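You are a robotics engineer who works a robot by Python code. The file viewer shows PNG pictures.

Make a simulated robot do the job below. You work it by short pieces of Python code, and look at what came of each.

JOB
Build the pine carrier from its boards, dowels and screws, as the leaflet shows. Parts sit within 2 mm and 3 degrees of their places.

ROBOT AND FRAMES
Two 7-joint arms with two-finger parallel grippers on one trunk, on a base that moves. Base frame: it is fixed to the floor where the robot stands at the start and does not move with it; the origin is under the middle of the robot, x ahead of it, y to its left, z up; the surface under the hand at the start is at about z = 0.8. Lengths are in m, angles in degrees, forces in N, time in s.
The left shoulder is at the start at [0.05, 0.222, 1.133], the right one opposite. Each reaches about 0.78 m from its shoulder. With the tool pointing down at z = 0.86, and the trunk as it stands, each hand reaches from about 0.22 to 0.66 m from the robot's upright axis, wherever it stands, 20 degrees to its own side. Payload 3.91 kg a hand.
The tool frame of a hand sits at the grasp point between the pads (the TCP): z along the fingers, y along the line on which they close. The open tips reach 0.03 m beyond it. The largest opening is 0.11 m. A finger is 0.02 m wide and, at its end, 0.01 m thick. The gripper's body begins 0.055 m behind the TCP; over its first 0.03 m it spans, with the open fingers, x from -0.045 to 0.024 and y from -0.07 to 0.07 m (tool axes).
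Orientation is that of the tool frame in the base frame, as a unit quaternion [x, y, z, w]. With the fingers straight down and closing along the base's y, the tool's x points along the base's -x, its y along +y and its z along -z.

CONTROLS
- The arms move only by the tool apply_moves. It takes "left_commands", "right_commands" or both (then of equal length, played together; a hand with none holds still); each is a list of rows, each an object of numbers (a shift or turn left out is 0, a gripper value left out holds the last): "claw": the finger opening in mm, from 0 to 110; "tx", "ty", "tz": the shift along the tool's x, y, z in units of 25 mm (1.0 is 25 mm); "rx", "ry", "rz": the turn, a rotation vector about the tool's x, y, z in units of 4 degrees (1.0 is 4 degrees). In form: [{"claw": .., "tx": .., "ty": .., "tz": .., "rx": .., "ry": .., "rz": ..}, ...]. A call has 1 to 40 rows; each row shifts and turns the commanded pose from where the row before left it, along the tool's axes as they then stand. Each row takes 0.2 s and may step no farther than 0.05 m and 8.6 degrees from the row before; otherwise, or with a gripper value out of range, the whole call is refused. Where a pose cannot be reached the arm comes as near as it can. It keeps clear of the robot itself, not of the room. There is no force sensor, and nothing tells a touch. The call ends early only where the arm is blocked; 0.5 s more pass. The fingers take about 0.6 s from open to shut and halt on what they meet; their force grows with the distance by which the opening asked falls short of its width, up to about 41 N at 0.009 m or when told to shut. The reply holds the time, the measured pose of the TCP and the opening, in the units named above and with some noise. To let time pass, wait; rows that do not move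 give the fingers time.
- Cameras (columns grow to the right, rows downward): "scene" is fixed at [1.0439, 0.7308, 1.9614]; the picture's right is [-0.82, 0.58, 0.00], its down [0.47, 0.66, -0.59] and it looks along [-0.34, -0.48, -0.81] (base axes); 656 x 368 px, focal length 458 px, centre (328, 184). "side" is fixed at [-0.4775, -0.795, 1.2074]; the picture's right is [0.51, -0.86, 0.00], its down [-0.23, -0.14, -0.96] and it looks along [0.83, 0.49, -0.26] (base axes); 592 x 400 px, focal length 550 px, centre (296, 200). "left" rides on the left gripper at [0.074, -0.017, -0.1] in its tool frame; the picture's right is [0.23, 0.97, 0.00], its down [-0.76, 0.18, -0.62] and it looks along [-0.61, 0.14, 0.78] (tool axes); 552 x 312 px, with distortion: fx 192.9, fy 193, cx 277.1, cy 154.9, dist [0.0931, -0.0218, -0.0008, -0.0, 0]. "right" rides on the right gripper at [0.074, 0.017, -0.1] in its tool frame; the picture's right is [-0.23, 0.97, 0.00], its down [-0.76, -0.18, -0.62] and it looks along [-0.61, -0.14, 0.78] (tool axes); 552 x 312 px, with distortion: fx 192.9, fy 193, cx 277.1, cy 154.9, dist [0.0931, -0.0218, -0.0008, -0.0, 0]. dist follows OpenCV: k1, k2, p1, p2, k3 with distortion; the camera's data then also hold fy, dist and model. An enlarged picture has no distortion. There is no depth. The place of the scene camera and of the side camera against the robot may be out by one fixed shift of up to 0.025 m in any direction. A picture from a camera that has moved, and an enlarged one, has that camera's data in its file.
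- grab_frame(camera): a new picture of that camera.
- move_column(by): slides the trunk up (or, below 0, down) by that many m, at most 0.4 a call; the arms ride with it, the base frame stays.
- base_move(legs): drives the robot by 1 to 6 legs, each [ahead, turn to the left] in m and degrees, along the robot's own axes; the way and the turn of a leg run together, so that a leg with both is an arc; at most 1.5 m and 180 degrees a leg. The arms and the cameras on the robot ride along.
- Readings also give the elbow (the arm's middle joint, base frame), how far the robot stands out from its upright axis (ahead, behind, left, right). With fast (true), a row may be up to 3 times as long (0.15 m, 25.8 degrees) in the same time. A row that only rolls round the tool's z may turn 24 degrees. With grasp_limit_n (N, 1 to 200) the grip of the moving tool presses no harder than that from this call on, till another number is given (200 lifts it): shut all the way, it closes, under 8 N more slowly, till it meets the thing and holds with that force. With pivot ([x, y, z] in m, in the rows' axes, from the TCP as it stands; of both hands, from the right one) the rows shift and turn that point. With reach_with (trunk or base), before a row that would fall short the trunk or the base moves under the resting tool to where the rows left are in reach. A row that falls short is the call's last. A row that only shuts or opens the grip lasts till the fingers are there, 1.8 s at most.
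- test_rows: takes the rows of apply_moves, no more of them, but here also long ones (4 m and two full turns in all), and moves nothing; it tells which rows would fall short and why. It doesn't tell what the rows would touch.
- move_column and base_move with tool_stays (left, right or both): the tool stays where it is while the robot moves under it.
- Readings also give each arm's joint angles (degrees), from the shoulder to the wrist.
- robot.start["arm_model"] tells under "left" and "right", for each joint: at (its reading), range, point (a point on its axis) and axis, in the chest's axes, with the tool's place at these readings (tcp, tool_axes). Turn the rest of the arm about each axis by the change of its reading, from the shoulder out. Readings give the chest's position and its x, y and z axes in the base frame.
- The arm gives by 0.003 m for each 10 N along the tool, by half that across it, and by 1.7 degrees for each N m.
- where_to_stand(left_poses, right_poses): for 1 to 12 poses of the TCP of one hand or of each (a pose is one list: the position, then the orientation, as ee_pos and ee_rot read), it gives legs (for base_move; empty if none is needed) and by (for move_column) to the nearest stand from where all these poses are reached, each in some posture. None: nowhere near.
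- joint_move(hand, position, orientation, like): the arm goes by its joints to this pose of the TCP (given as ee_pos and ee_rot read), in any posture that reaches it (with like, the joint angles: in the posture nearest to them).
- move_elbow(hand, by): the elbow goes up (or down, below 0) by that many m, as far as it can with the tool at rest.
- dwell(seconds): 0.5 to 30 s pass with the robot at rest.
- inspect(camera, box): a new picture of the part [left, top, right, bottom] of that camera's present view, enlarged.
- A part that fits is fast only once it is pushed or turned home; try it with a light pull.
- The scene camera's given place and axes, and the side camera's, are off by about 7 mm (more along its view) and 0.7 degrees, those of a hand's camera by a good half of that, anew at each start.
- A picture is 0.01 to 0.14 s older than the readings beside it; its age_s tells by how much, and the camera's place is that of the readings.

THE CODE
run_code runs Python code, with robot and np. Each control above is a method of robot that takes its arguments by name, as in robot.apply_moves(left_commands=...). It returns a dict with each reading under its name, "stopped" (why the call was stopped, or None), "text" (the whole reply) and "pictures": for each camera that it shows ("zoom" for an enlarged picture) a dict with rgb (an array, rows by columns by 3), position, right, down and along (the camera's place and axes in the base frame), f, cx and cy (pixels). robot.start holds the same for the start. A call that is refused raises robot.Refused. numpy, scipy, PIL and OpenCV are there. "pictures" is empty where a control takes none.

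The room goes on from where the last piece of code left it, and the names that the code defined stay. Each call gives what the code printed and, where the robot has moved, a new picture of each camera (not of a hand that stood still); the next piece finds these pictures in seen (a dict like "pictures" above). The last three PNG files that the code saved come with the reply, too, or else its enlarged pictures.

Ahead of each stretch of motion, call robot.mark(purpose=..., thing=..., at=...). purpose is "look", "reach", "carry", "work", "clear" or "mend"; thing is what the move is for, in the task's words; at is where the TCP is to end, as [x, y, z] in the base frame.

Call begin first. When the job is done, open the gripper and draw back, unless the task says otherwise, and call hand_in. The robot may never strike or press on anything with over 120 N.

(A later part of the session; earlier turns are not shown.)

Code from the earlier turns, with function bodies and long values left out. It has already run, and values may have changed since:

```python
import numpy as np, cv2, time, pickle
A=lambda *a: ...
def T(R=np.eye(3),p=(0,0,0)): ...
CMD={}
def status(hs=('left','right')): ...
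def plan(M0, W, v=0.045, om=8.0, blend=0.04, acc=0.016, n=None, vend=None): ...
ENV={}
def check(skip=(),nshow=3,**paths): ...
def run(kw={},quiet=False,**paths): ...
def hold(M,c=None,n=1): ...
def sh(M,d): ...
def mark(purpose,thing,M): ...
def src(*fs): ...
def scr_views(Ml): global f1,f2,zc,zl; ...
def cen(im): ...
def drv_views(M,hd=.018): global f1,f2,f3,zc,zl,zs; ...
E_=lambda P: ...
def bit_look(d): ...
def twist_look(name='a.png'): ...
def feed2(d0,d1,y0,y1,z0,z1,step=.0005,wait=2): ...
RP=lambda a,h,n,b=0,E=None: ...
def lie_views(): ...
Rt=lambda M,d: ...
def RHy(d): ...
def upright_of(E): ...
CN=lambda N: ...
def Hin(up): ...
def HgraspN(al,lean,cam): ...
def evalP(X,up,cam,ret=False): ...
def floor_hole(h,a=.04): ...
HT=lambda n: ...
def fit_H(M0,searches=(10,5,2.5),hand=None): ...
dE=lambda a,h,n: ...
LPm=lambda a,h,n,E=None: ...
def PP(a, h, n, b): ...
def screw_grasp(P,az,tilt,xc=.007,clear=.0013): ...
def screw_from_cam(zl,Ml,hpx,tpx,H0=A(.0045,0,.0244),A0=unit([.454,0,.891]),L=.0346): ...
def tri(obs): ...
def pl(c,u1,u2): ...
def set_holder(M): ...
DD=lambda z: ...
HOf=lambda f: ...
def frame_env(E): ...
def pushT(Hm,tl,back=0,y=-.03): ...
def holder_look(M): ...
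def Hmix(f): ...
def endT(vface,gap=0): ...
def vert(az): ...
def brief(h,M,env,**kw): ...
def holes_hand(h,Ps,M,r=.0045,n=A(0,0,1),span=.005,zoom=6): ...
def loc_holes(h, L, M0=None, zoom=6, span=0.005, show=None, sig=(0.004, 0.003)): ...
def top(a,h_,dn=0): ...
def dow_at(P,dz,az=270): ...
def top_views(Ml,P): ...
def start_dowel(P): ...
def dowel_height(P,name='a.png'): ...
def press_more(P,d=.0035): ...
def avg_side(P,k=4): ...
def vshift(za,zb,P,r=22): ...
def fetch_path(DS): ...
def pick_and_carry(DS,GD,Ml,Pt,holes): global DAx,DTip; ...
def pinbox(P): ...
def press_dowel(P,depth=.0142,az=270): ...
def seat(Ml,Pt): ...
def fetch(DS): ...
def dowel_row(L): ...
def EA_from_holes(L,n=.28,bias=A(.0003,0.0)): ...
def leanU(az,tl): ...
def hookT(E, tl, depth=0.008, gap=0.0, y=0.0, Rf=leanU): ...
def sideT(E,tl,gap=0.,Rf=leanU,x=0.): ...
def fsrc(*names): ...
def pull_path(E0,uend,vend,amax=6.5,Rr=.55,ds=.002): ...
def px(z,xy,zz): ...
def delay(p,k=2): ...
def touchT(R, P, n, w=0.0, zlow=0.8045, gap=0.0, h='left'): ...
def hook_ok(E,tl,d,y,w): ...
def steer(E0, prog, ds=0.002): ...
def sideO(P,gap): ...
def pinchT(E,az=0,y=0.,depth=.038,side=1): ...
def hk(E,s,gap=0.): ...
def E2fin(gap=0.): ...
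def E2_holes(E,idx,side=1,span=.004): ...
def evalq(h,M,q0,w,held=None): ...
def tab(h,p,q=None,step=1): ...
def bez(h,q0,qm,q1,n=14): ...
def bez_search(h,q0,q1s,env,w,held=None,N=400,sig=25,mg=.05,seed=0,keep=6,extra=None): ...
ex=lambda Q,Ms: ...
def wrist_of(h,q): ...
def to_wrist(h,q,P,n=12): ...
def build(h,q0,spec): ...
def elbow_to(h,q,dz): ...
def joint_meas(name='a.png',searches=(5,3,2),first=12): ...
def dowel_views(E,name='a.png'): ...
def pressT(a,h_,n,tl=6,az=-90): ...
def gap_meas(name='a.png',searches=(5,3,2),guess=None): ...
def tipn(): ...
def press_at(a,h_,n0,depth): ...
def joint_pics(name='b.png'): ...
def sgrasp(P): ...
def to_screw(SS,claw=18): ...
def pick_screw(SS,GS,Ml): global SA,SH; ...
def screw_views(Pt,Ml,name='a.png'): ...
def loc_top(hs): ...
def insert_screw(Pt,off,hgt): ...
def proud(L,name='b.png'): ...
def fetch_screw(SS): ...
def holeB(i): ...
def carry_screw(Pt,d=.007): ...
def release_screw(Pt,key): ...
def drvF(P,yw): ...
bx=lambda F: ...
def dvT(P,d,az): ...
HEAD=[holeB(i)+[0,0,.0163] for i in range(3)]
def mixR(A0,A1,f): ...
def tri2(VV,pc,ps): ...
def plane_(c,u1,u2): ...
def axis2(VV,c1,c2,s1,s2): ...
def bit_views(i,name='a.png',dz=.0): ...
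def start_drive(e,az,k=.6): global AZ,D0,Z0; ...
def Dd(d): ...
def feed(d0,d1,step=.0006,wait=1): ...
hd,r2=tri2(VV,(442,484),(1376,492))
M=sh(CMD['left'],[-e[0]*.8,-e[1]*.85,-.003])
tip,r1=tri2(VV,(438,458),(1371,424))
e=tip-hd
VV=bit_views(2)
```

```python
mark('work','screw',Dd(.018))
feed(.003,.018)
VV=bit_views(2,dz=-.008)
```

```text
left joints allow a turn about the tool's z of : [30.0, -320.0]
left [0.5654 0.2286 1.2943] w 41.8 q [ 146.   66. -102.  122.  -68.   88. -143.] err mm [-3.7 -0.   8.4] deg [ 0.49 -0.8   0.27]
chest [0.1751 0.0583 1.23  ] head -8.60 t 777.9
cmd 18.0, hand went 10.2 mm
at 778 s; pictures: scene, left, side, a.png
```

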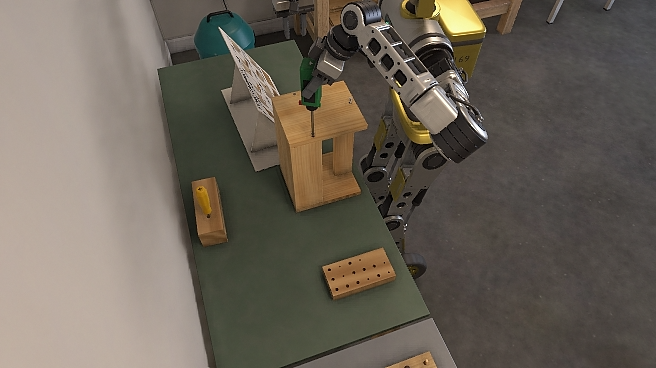

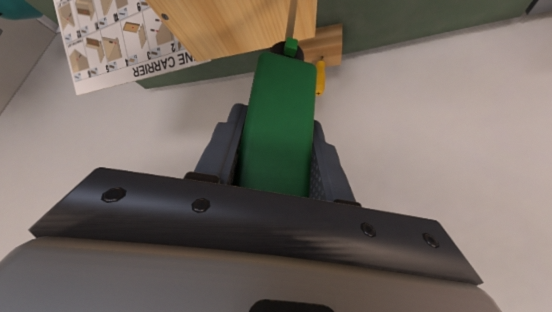

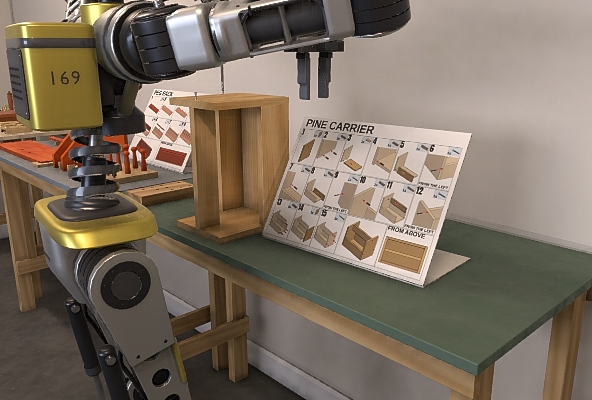

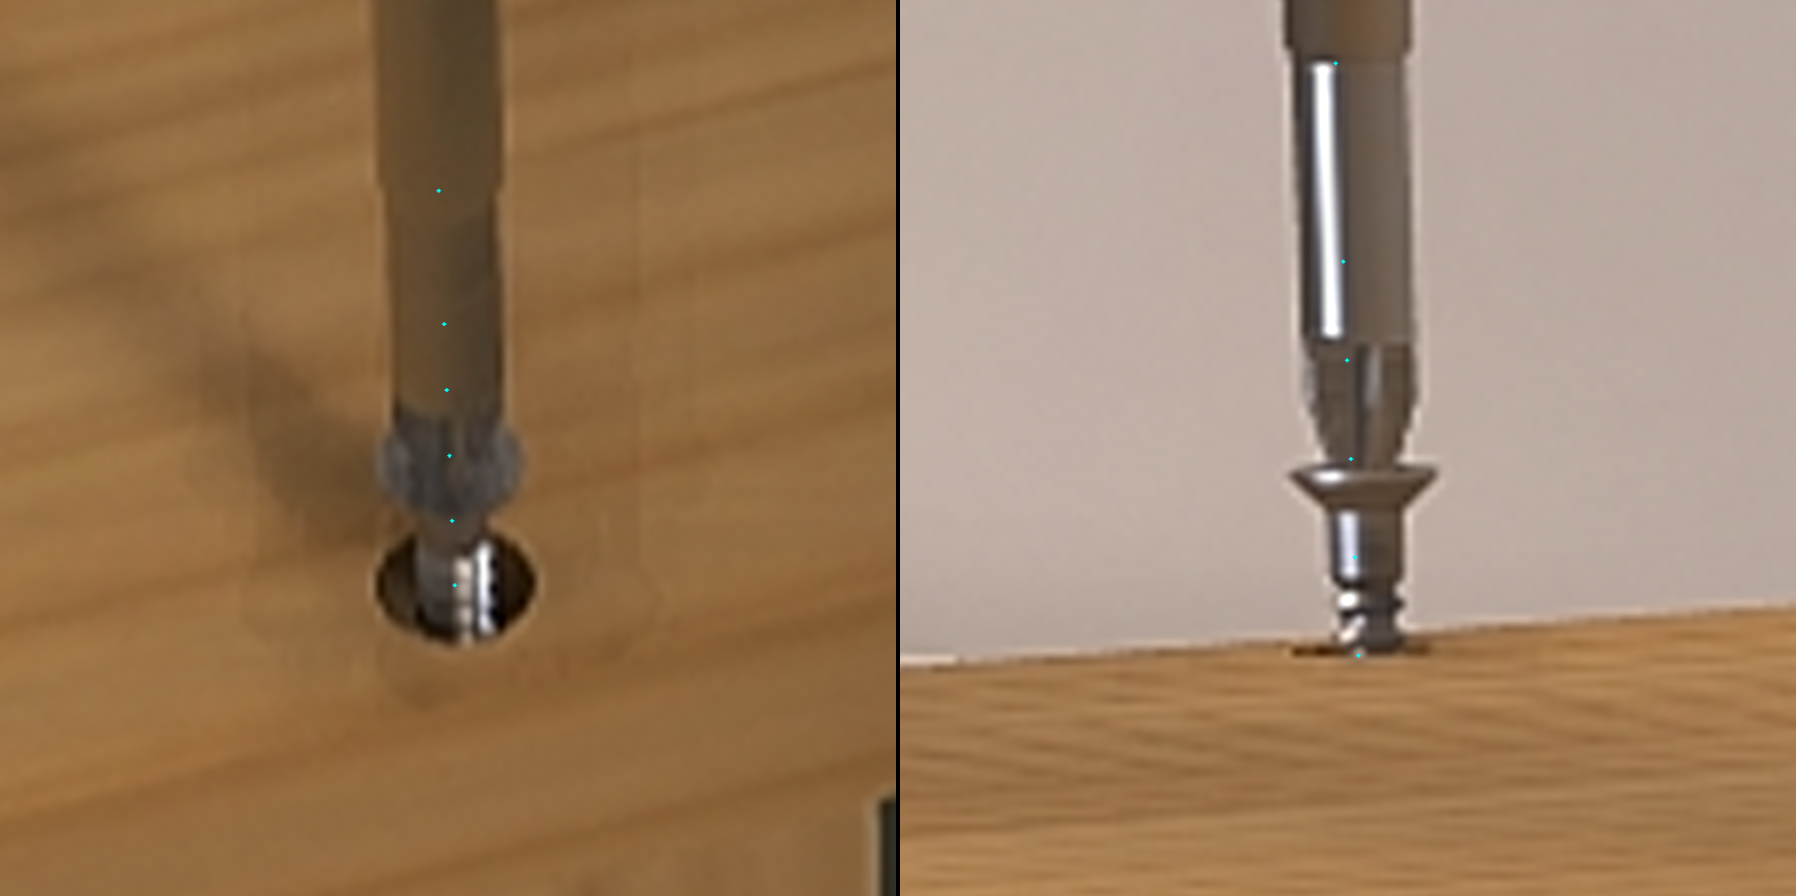

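```python
mark('work','screw',Dd(.0365))
feed(.018,.0365,wait=5)
VV=bit_views(2,dz=-.012)
```

```text
left joints allow a turn about the tool's z of : [30.0, -320.0]
left [0.565  0.2286 1.2835] w 41.8 q [ 146.   66. -104.  123.  -69.   86. -142.] err mm [-5.   0.5 16.1] deg [ 0.57 -0.95  1.32]
chest [0.1743 0.0565 1.23  ] head -8.59 t 785.3
cmd 36.5, hand went 21.0 mm
at 785 s; pictures: scene, left, side, a.png
```

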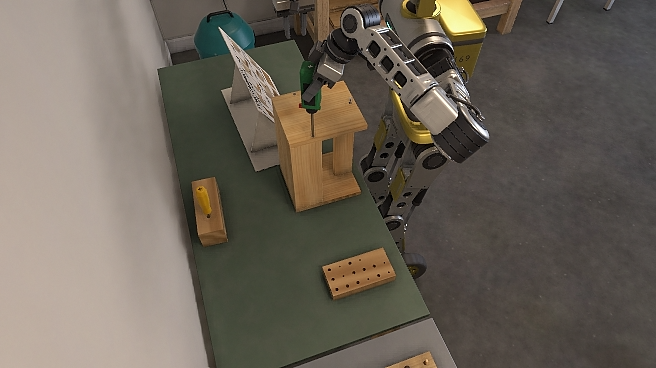

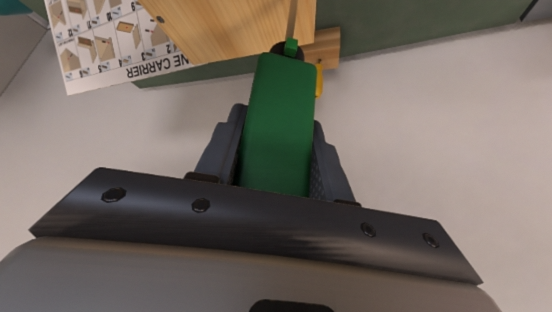

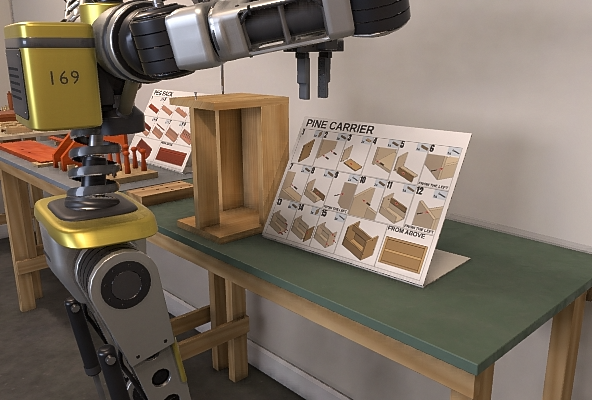

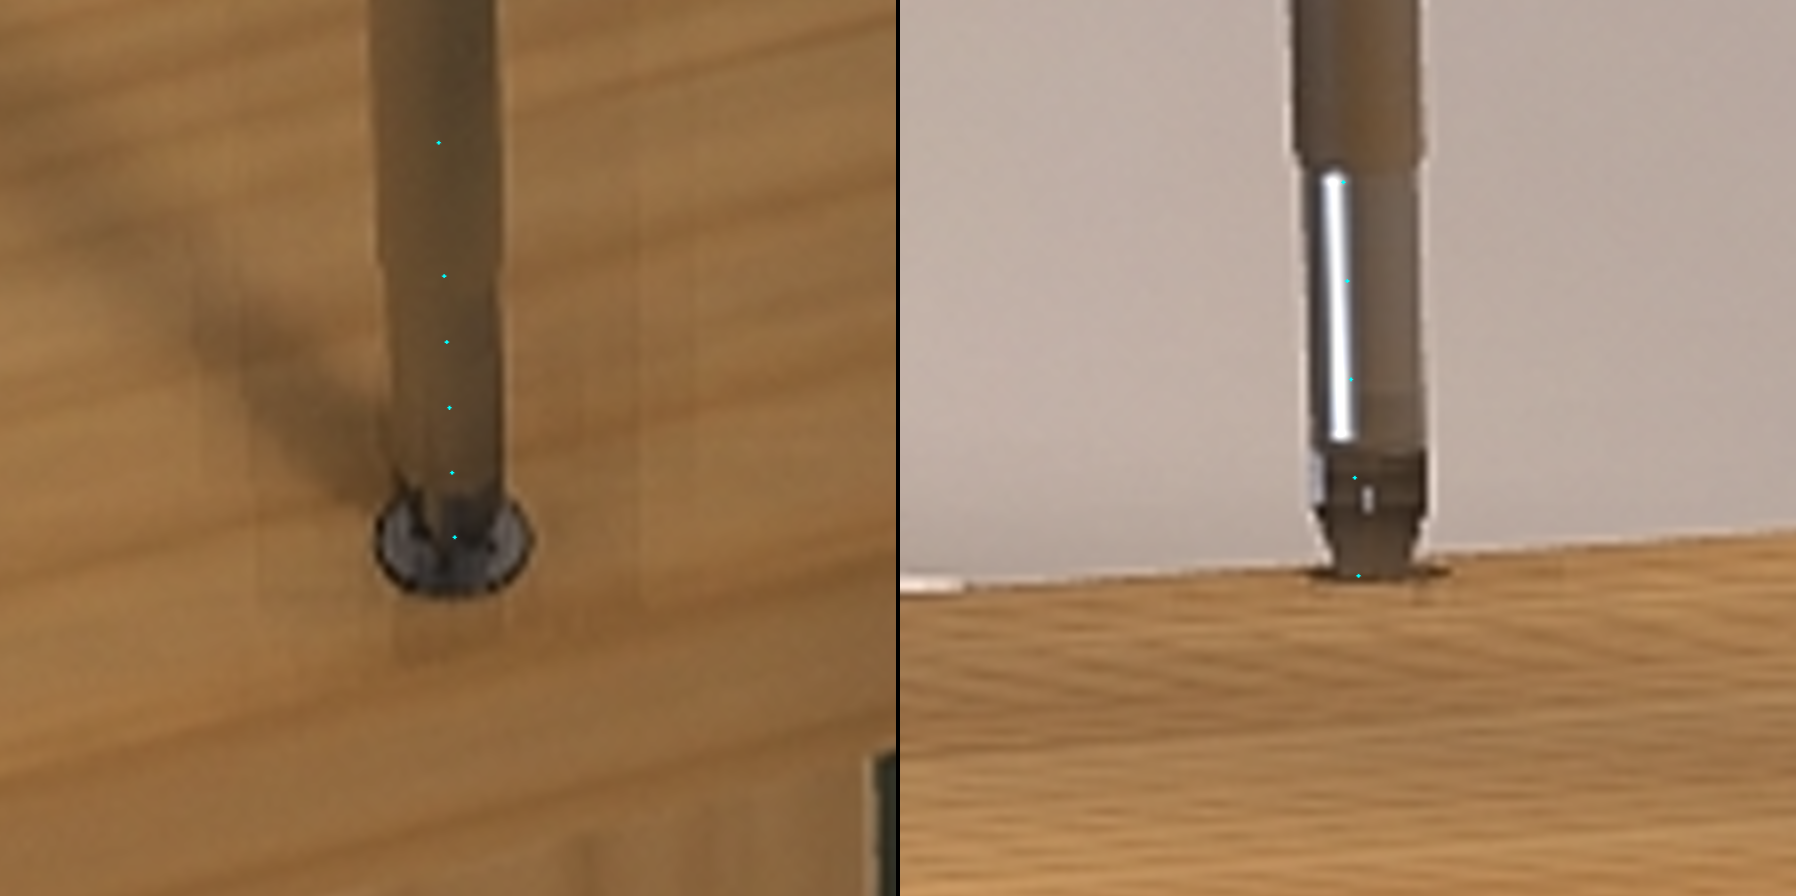

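```python
ENV['s2']=(T(np.eye(3),holeB(2)),A(.004,.004,.0005))
b=ENV['bench']; print('bench',b[0][:3,3]-b[1],b[0][:3,3]+b[1]); b=ENV['E1']; print(b[0].round(3),b[1])
az0=116
G0=dvT(HEAD[0]+[0,-.002,0],.005,az0)
W=[Dd(.02),Dd(.0),Dd(-.008),dvT(HEAD[2]*.75+HEAD[0]*.25,.02,141),dvT(HEAD[2]*.2+HEAD[0]*.8,.024,121),dvT(HEAD[0]+[0,-.002,0],.018,az0),G0]
p=plan(CMD['left'],W,v=.022,om=4,blend=.01,acc=.005,vend=.003)
Q=tab('left',p,step=2)
pp=p+[(dvT(HEAD[0],-d,az0),None) for d in (.01,.02,.03,.0365)]
check(left=pp,skip=(('held','E2'),('held','s2'),('held','s0'),('held','H'),('held','S2')),nshow=5)
```

```text
bench [ 0.1185 -1.779   0.65  ] [1.2365 2.993  0.85  ]
[[-0.006  1.    -0.     0.532]
 [-1.    -0.006  0.     0.146]
 [ 0.     0.     1.     0.808]
 [ 0.     0.     0.     1.   ]] [0.18   0.21   0.0156]
[0.57  0.228 1.272] [ 0.43 -0.24 -0.87] [ 145.   67. -105.  124.  -70.   85. -143.] 
[0.569 0.229 1.297] [ 0.43 -0.24 -0.87] [ 147.   65. -103.  120.  -67.   87. -144.] 
[0.548 0.22  1.321] [ 0.4  -0.28 -0.87] [ 149.   64. -100.  119.  -61.   89. -148.] 
[0.52  0.204 1.327] [ 0.36 -0.34 -0.87] [ 150.   63.  -97.  120.  -56.   89. -152.] 
[0.492 0.186 1.329] [ 0.31 -0.38 -0.87] [ 150.   63.  -95.  122.  -51.   87. -155.] 
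[0.467 0.171 1.33 ] [ 0.26 -0.42 -0.87] [ 150.   62.  -92.  124.  -46.   86. -158.] 
[0.446 0.156 1.325] [ 0.23 -0.44 -0.87] [ 151.   60.  -90.  126.  -43.   83. -158.] 
[0.439 0.152 1.314] [ 0.22 -0.44 -0.87] [ 150.   60.  -90.  129.  -43.   81. -158.] 
left 20 rows; ik err 0.0 mm; limit margin (7, 4, 19); q end [ 147.   64.  -93.  137.  -48.   76. -156.] clear [(44, 'held', 'F', 0), (49, 'body', 'chest', 19), (71, 'body', 'head', 14), (110, 'tip', 's0', 19), (123, 'held', 'torso', 19)]
arm gap (0.198, 'tip', 'cam', 15)
test_rows: every row is in reach
at 785 s; pictures: scene, side
```

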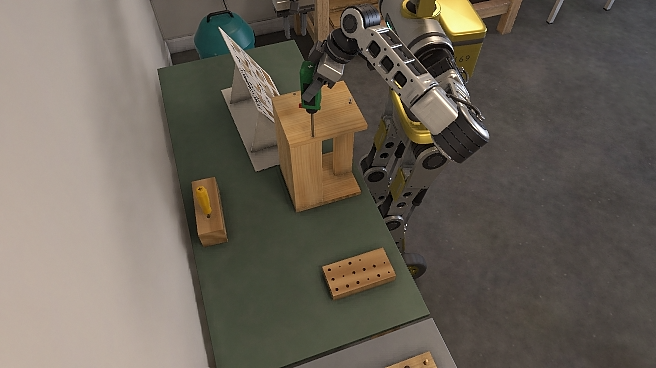

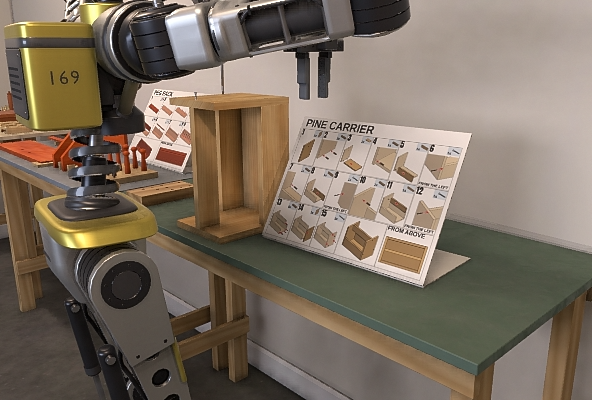

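```python
mark('carry','driver',G0)
r=run(left=p+hold(G0,None,1))
VV=bit_views(0)
```

```text
left joints allow a turn about the tool's z of : [20.0, -330.0]
left [0.4389 0.1507 1.3111] w 41.8 q [ 146.   60.  -85.  130.  -45.   82. -156.] err mm [-0.4 -1.  -0.1] deg [ 0.11 -0.34  0.03]
chest [0.1768 0.057  1.2296] head -8.60 t 788.8
at 789 s; pictures: scene, left, side, a.png
```

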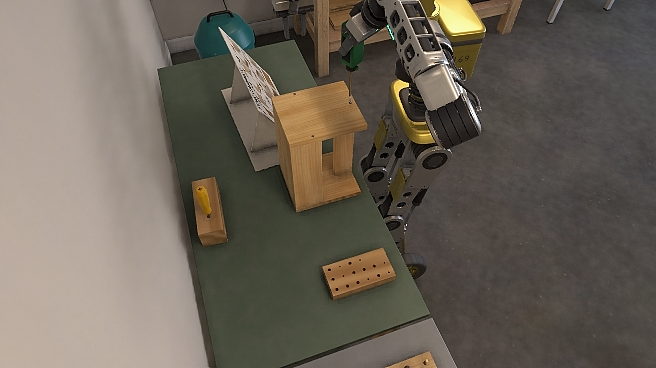

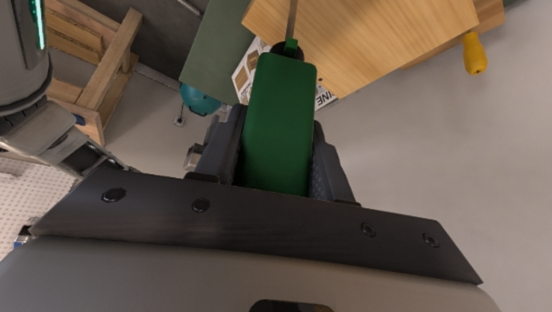

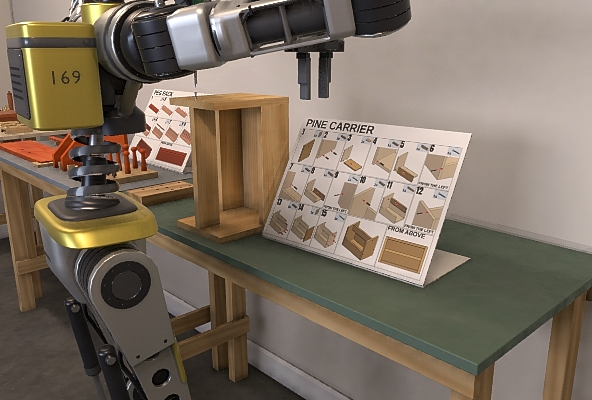

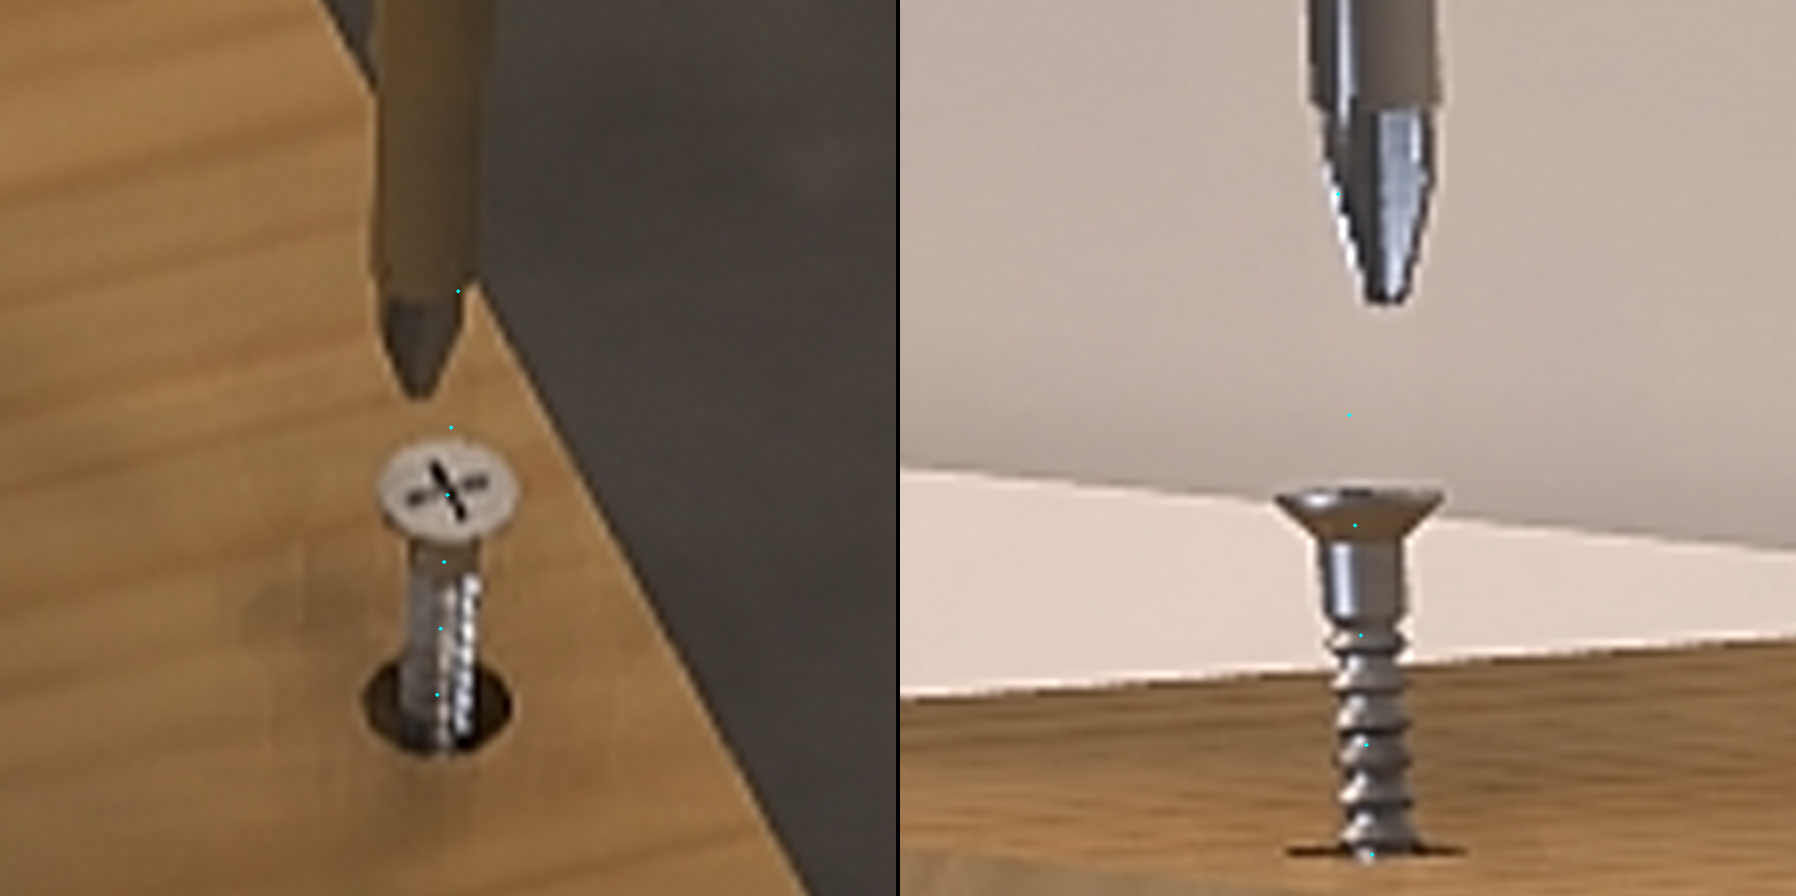

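```python
tip,r1=tri2(VV,(419,396),(1385,300)); hd,r2=tri2(VV,(448,490),(1360,494)); e=tip-hd; print(tip,r1,hd,r2,e*1e3)
assert np.linalg.norm(e[:2])<.005
M=sh(CMD['left'],[-e[0]*.8,-e[1]*.8,-(e[2]-.0035)]); mark('carry','driver',M)
r=run(left=plan(CMD['left'],[M],n=2)+hold(M,None,1))
VV=bit_views(0)
```

```text
[0.4434 0.1478 1.1367] [0.31, 0.31] [0.4409 0.1468 1.1281] [0.26, 0.26] [2.4988 1.0003 8.616 ]
left joints allow a turn about the tool's z of : [20.0, -330.0]
left [0.4372 0.1515 1.3047] w 41.8 q [ 146.   61.  -85.  131.  -45.   82. -155.] err mm [-0.1  0.7 -1.4] deg [ 0.18 -0.25 -0.08]
chest [0.1768 0.057  1.2296] head -8.60 t 789.5
at 790 s; pictures: scene, left, side, a.png
```

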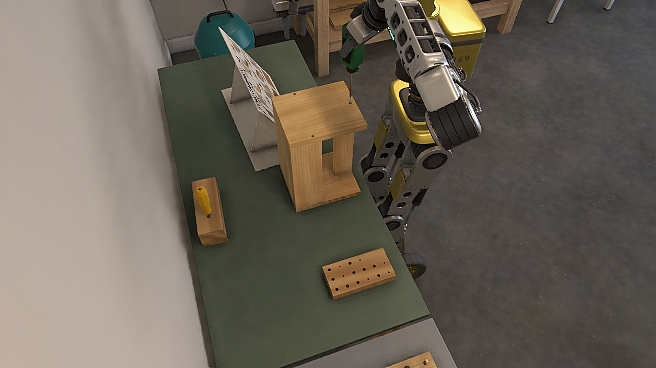

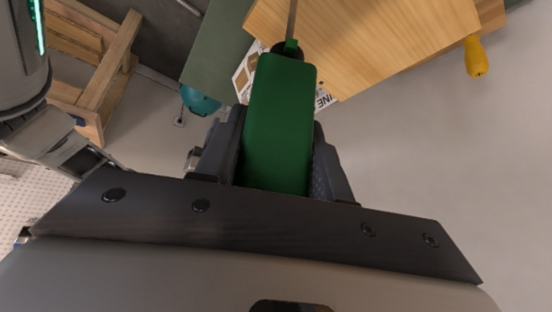

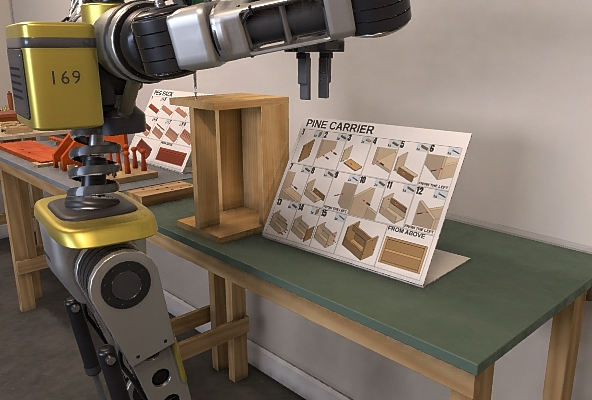

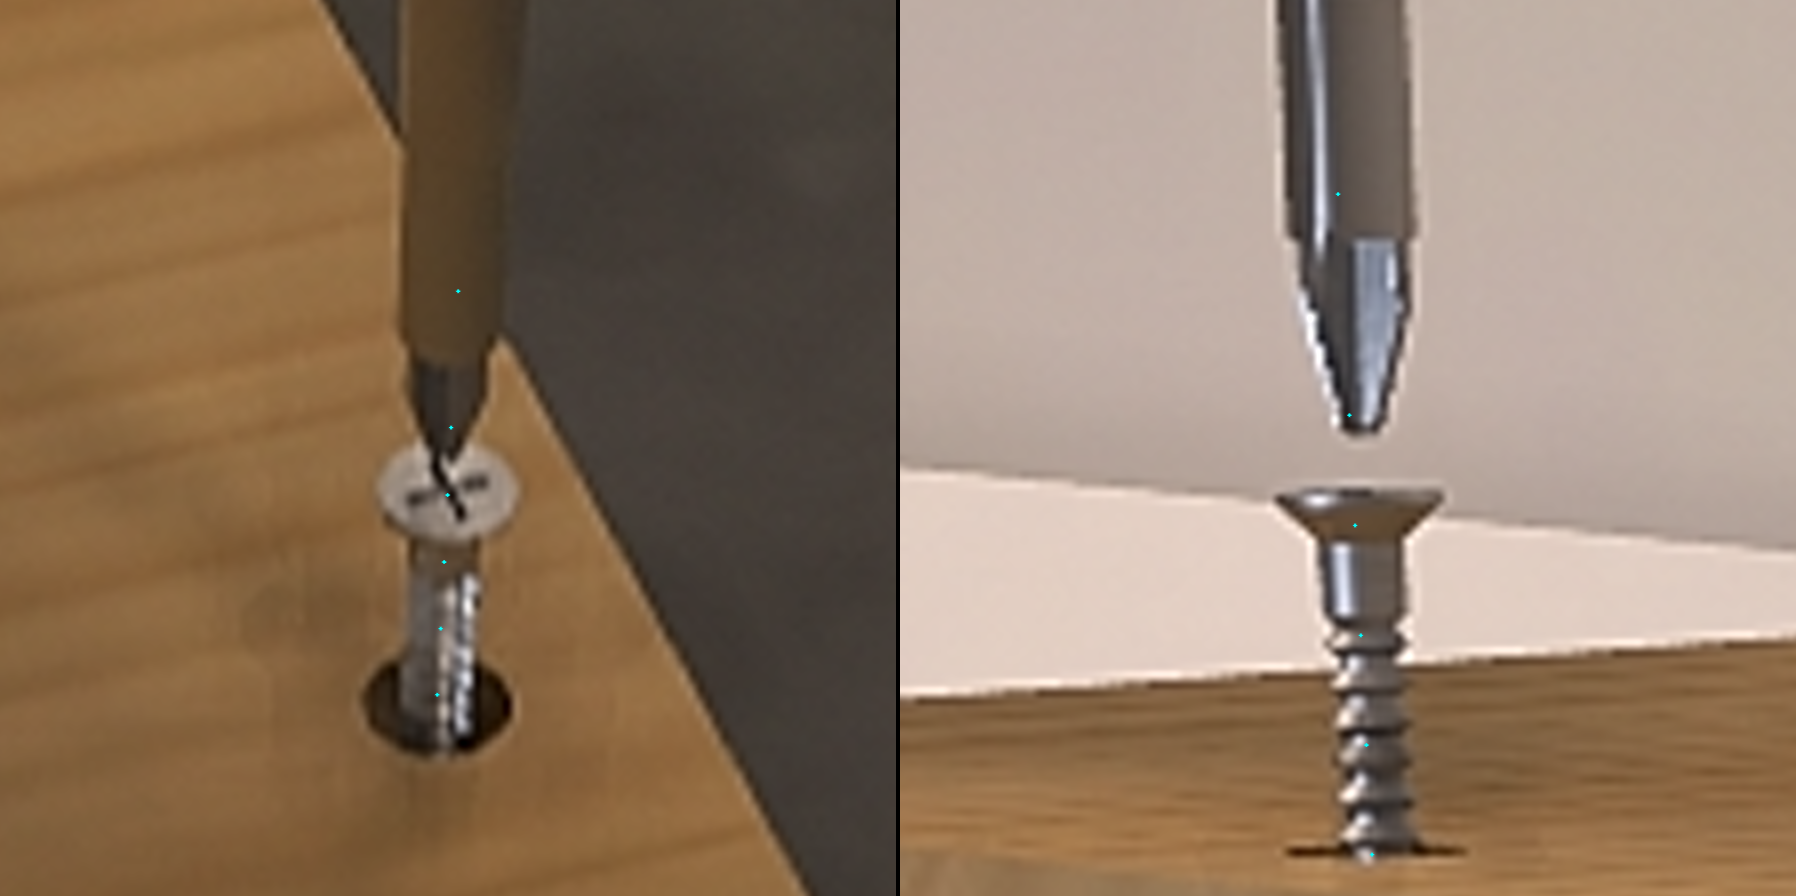

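```python
tip,r1=tri2(VV,(447,459),(1360,432)); e=tip-hd; print(tip,r1,e*1e3)
assert np.linalg.norm(e[:2])<.0012
start_drive(e,az0); mark('work','screw',Dd(.011))
r=run(left=[(Dd(d),None) for d in (-.0015,-.0005,.0005,.0015,.003)]+[(Dd(d),None) for d in np.linspace(.003,.0066,7)[1:]]); 
VV=bit_views(0)
```

```text
[0.4413 0.1472 1.1309] [0.31, 0.31] [0.3693 0.3824 2.7674]
left joints allow a turn about the tool's z of : [20.0, -330.0]
left [0.4362 0.1508 1.3003] w 41.8 q [ 145.   61.  -85.  132.  -46.   81. -154.] err mm [-1.1  0.6  3.6] deg [ 0.07 -0.45  0.04]
chest [0.1763 0.0571 1.2297] head -8.59 t 792.0
at 792 s; pictures: scene, left, side, a.png
```

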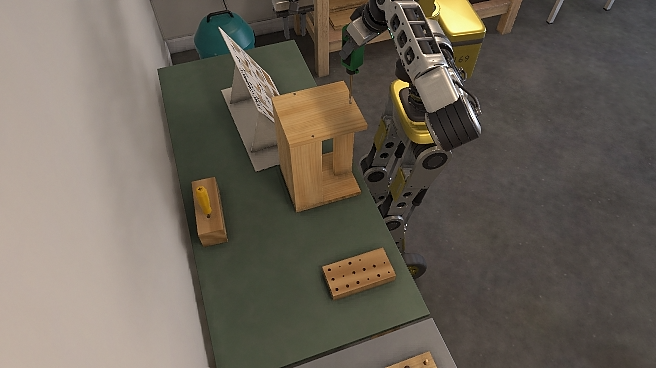

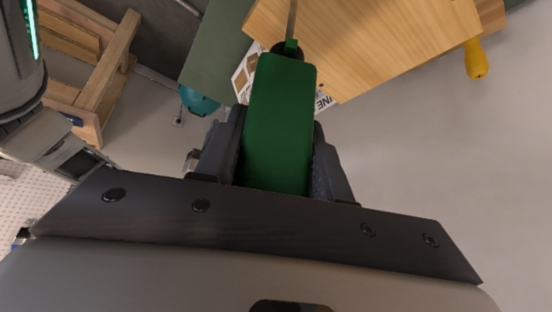

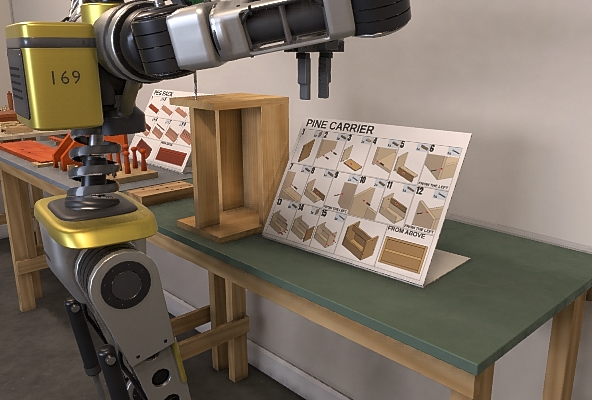

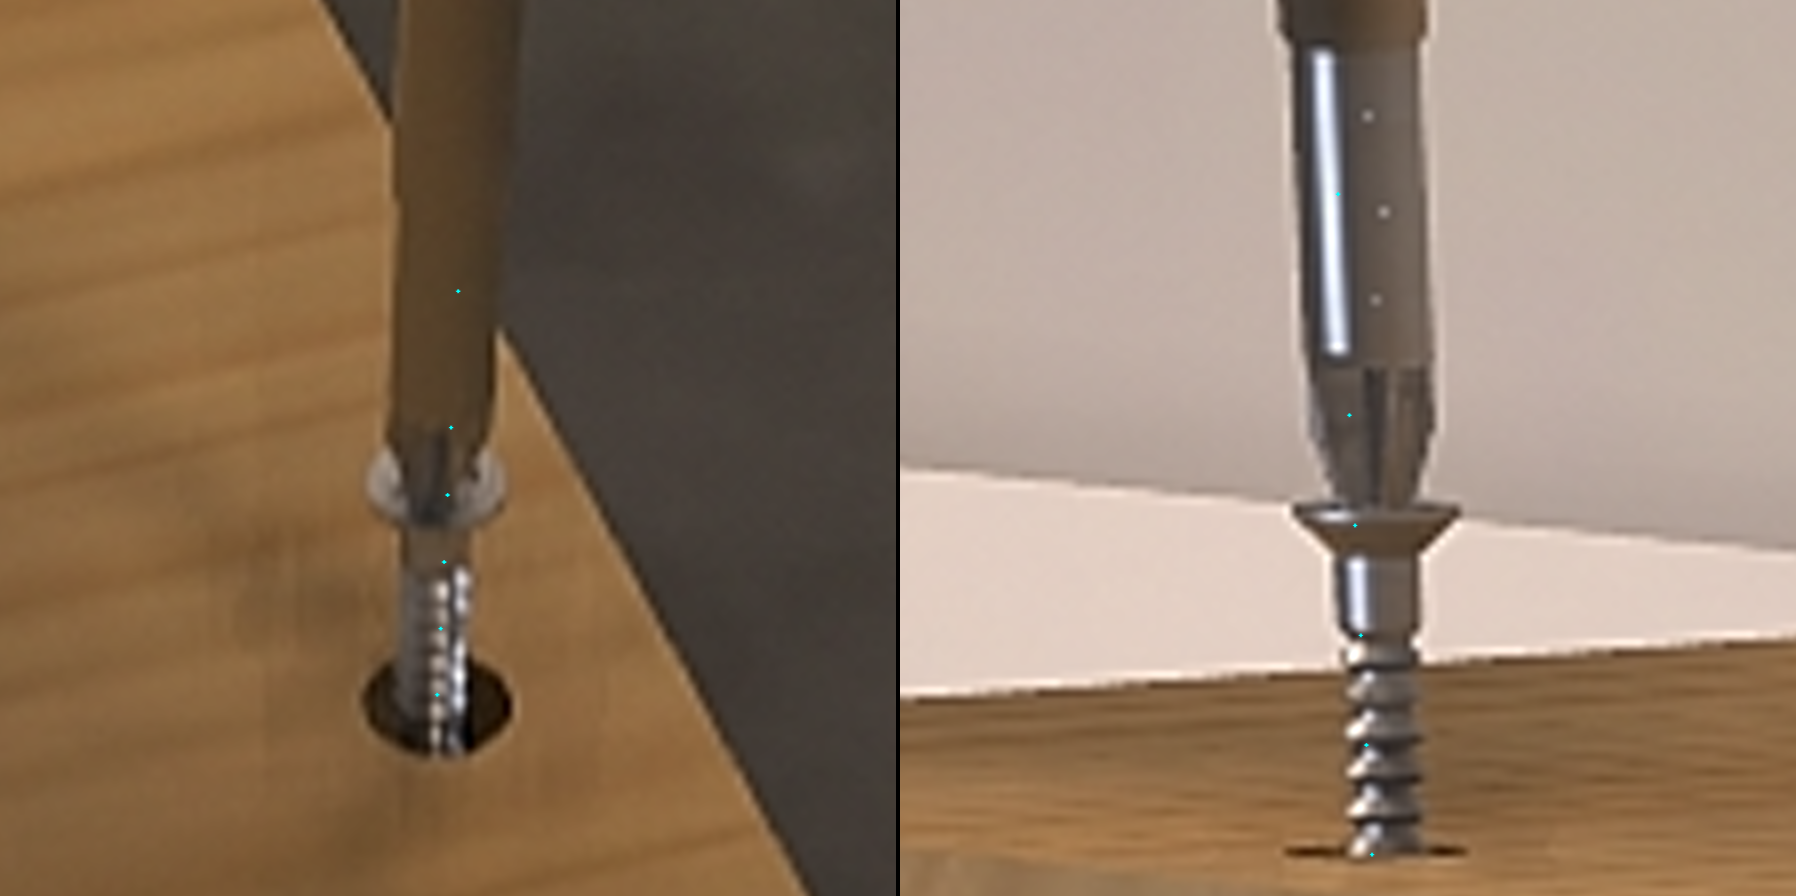

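```python
mark('work','screw',Dd(.022))
feed(.0066,.022)
VV=bit_views(0,dz=-.008)
```

```text
left joints allow a turn about the tool's z of : [20.0, -330.0]
left [0.4364 0.1513 1.2893] w 41.8 q [ 146.   62.  -87.  134.  -46.   79. -154.] err mm [-1.1  1.6  8. ] deg [ 0.2  -0.41  0.64]
chest [0.1755 0.0584 1.2297] head -8.60 t 797.6
cmd 22.0, hand went 12.6 mm
at 798 s; pictures: scene, left, side, a.png
```

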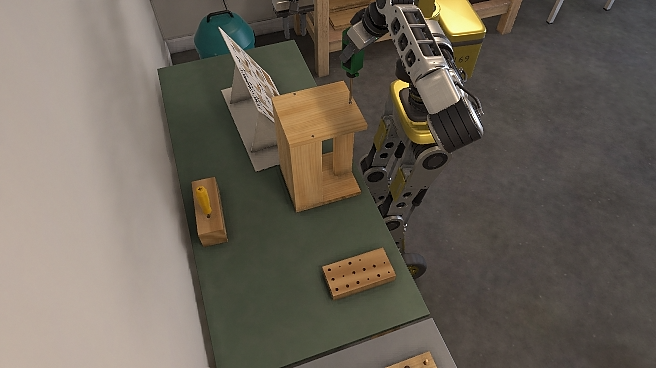

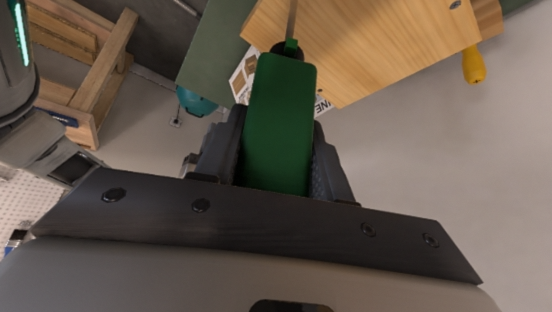

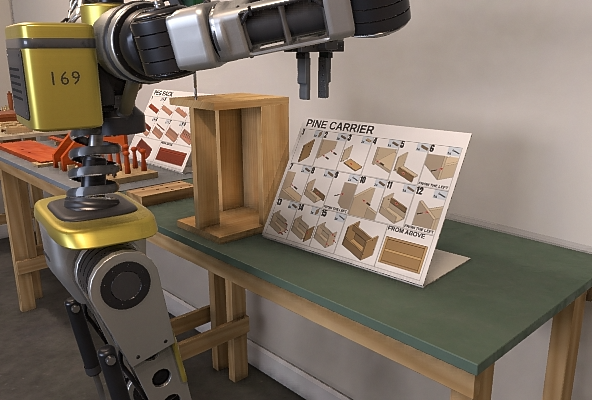

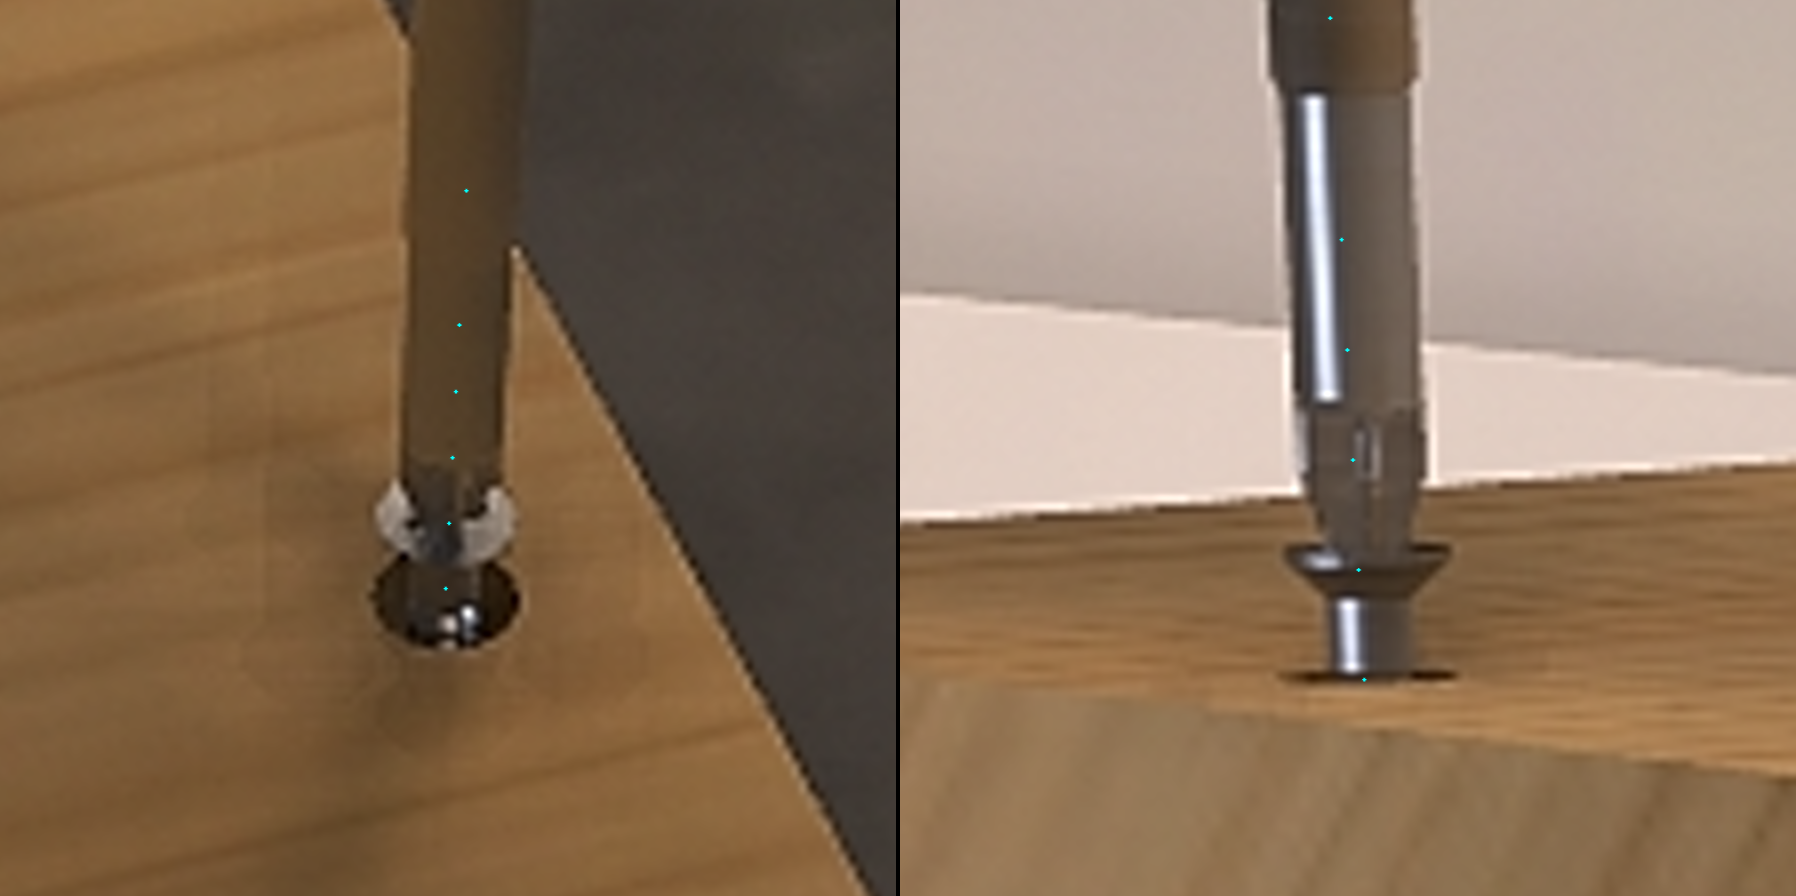

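```python
mark('work','screw',Dd(.0365))
feed(.022,.0365,wait=5)
VV=bit_views(0,dz=-.012)
```

```text
left joints allow a turn about the tool's z of : [20.0, -330.0]
left [0.4346 0.1497 1.2842] w 41.8 q [ 145.   62.  -87.  136.  -48.   79. -152.] err mm [-3.4  0.8 17.4] deg [ 0.12 -0.7   1.63]
chest [0.1754 0.0586 1.2292] head -8.59 t 803.6
cmd 36.5, hand went 17.7 mm
at 804 s; pictures: scene, left, side, a.png
```

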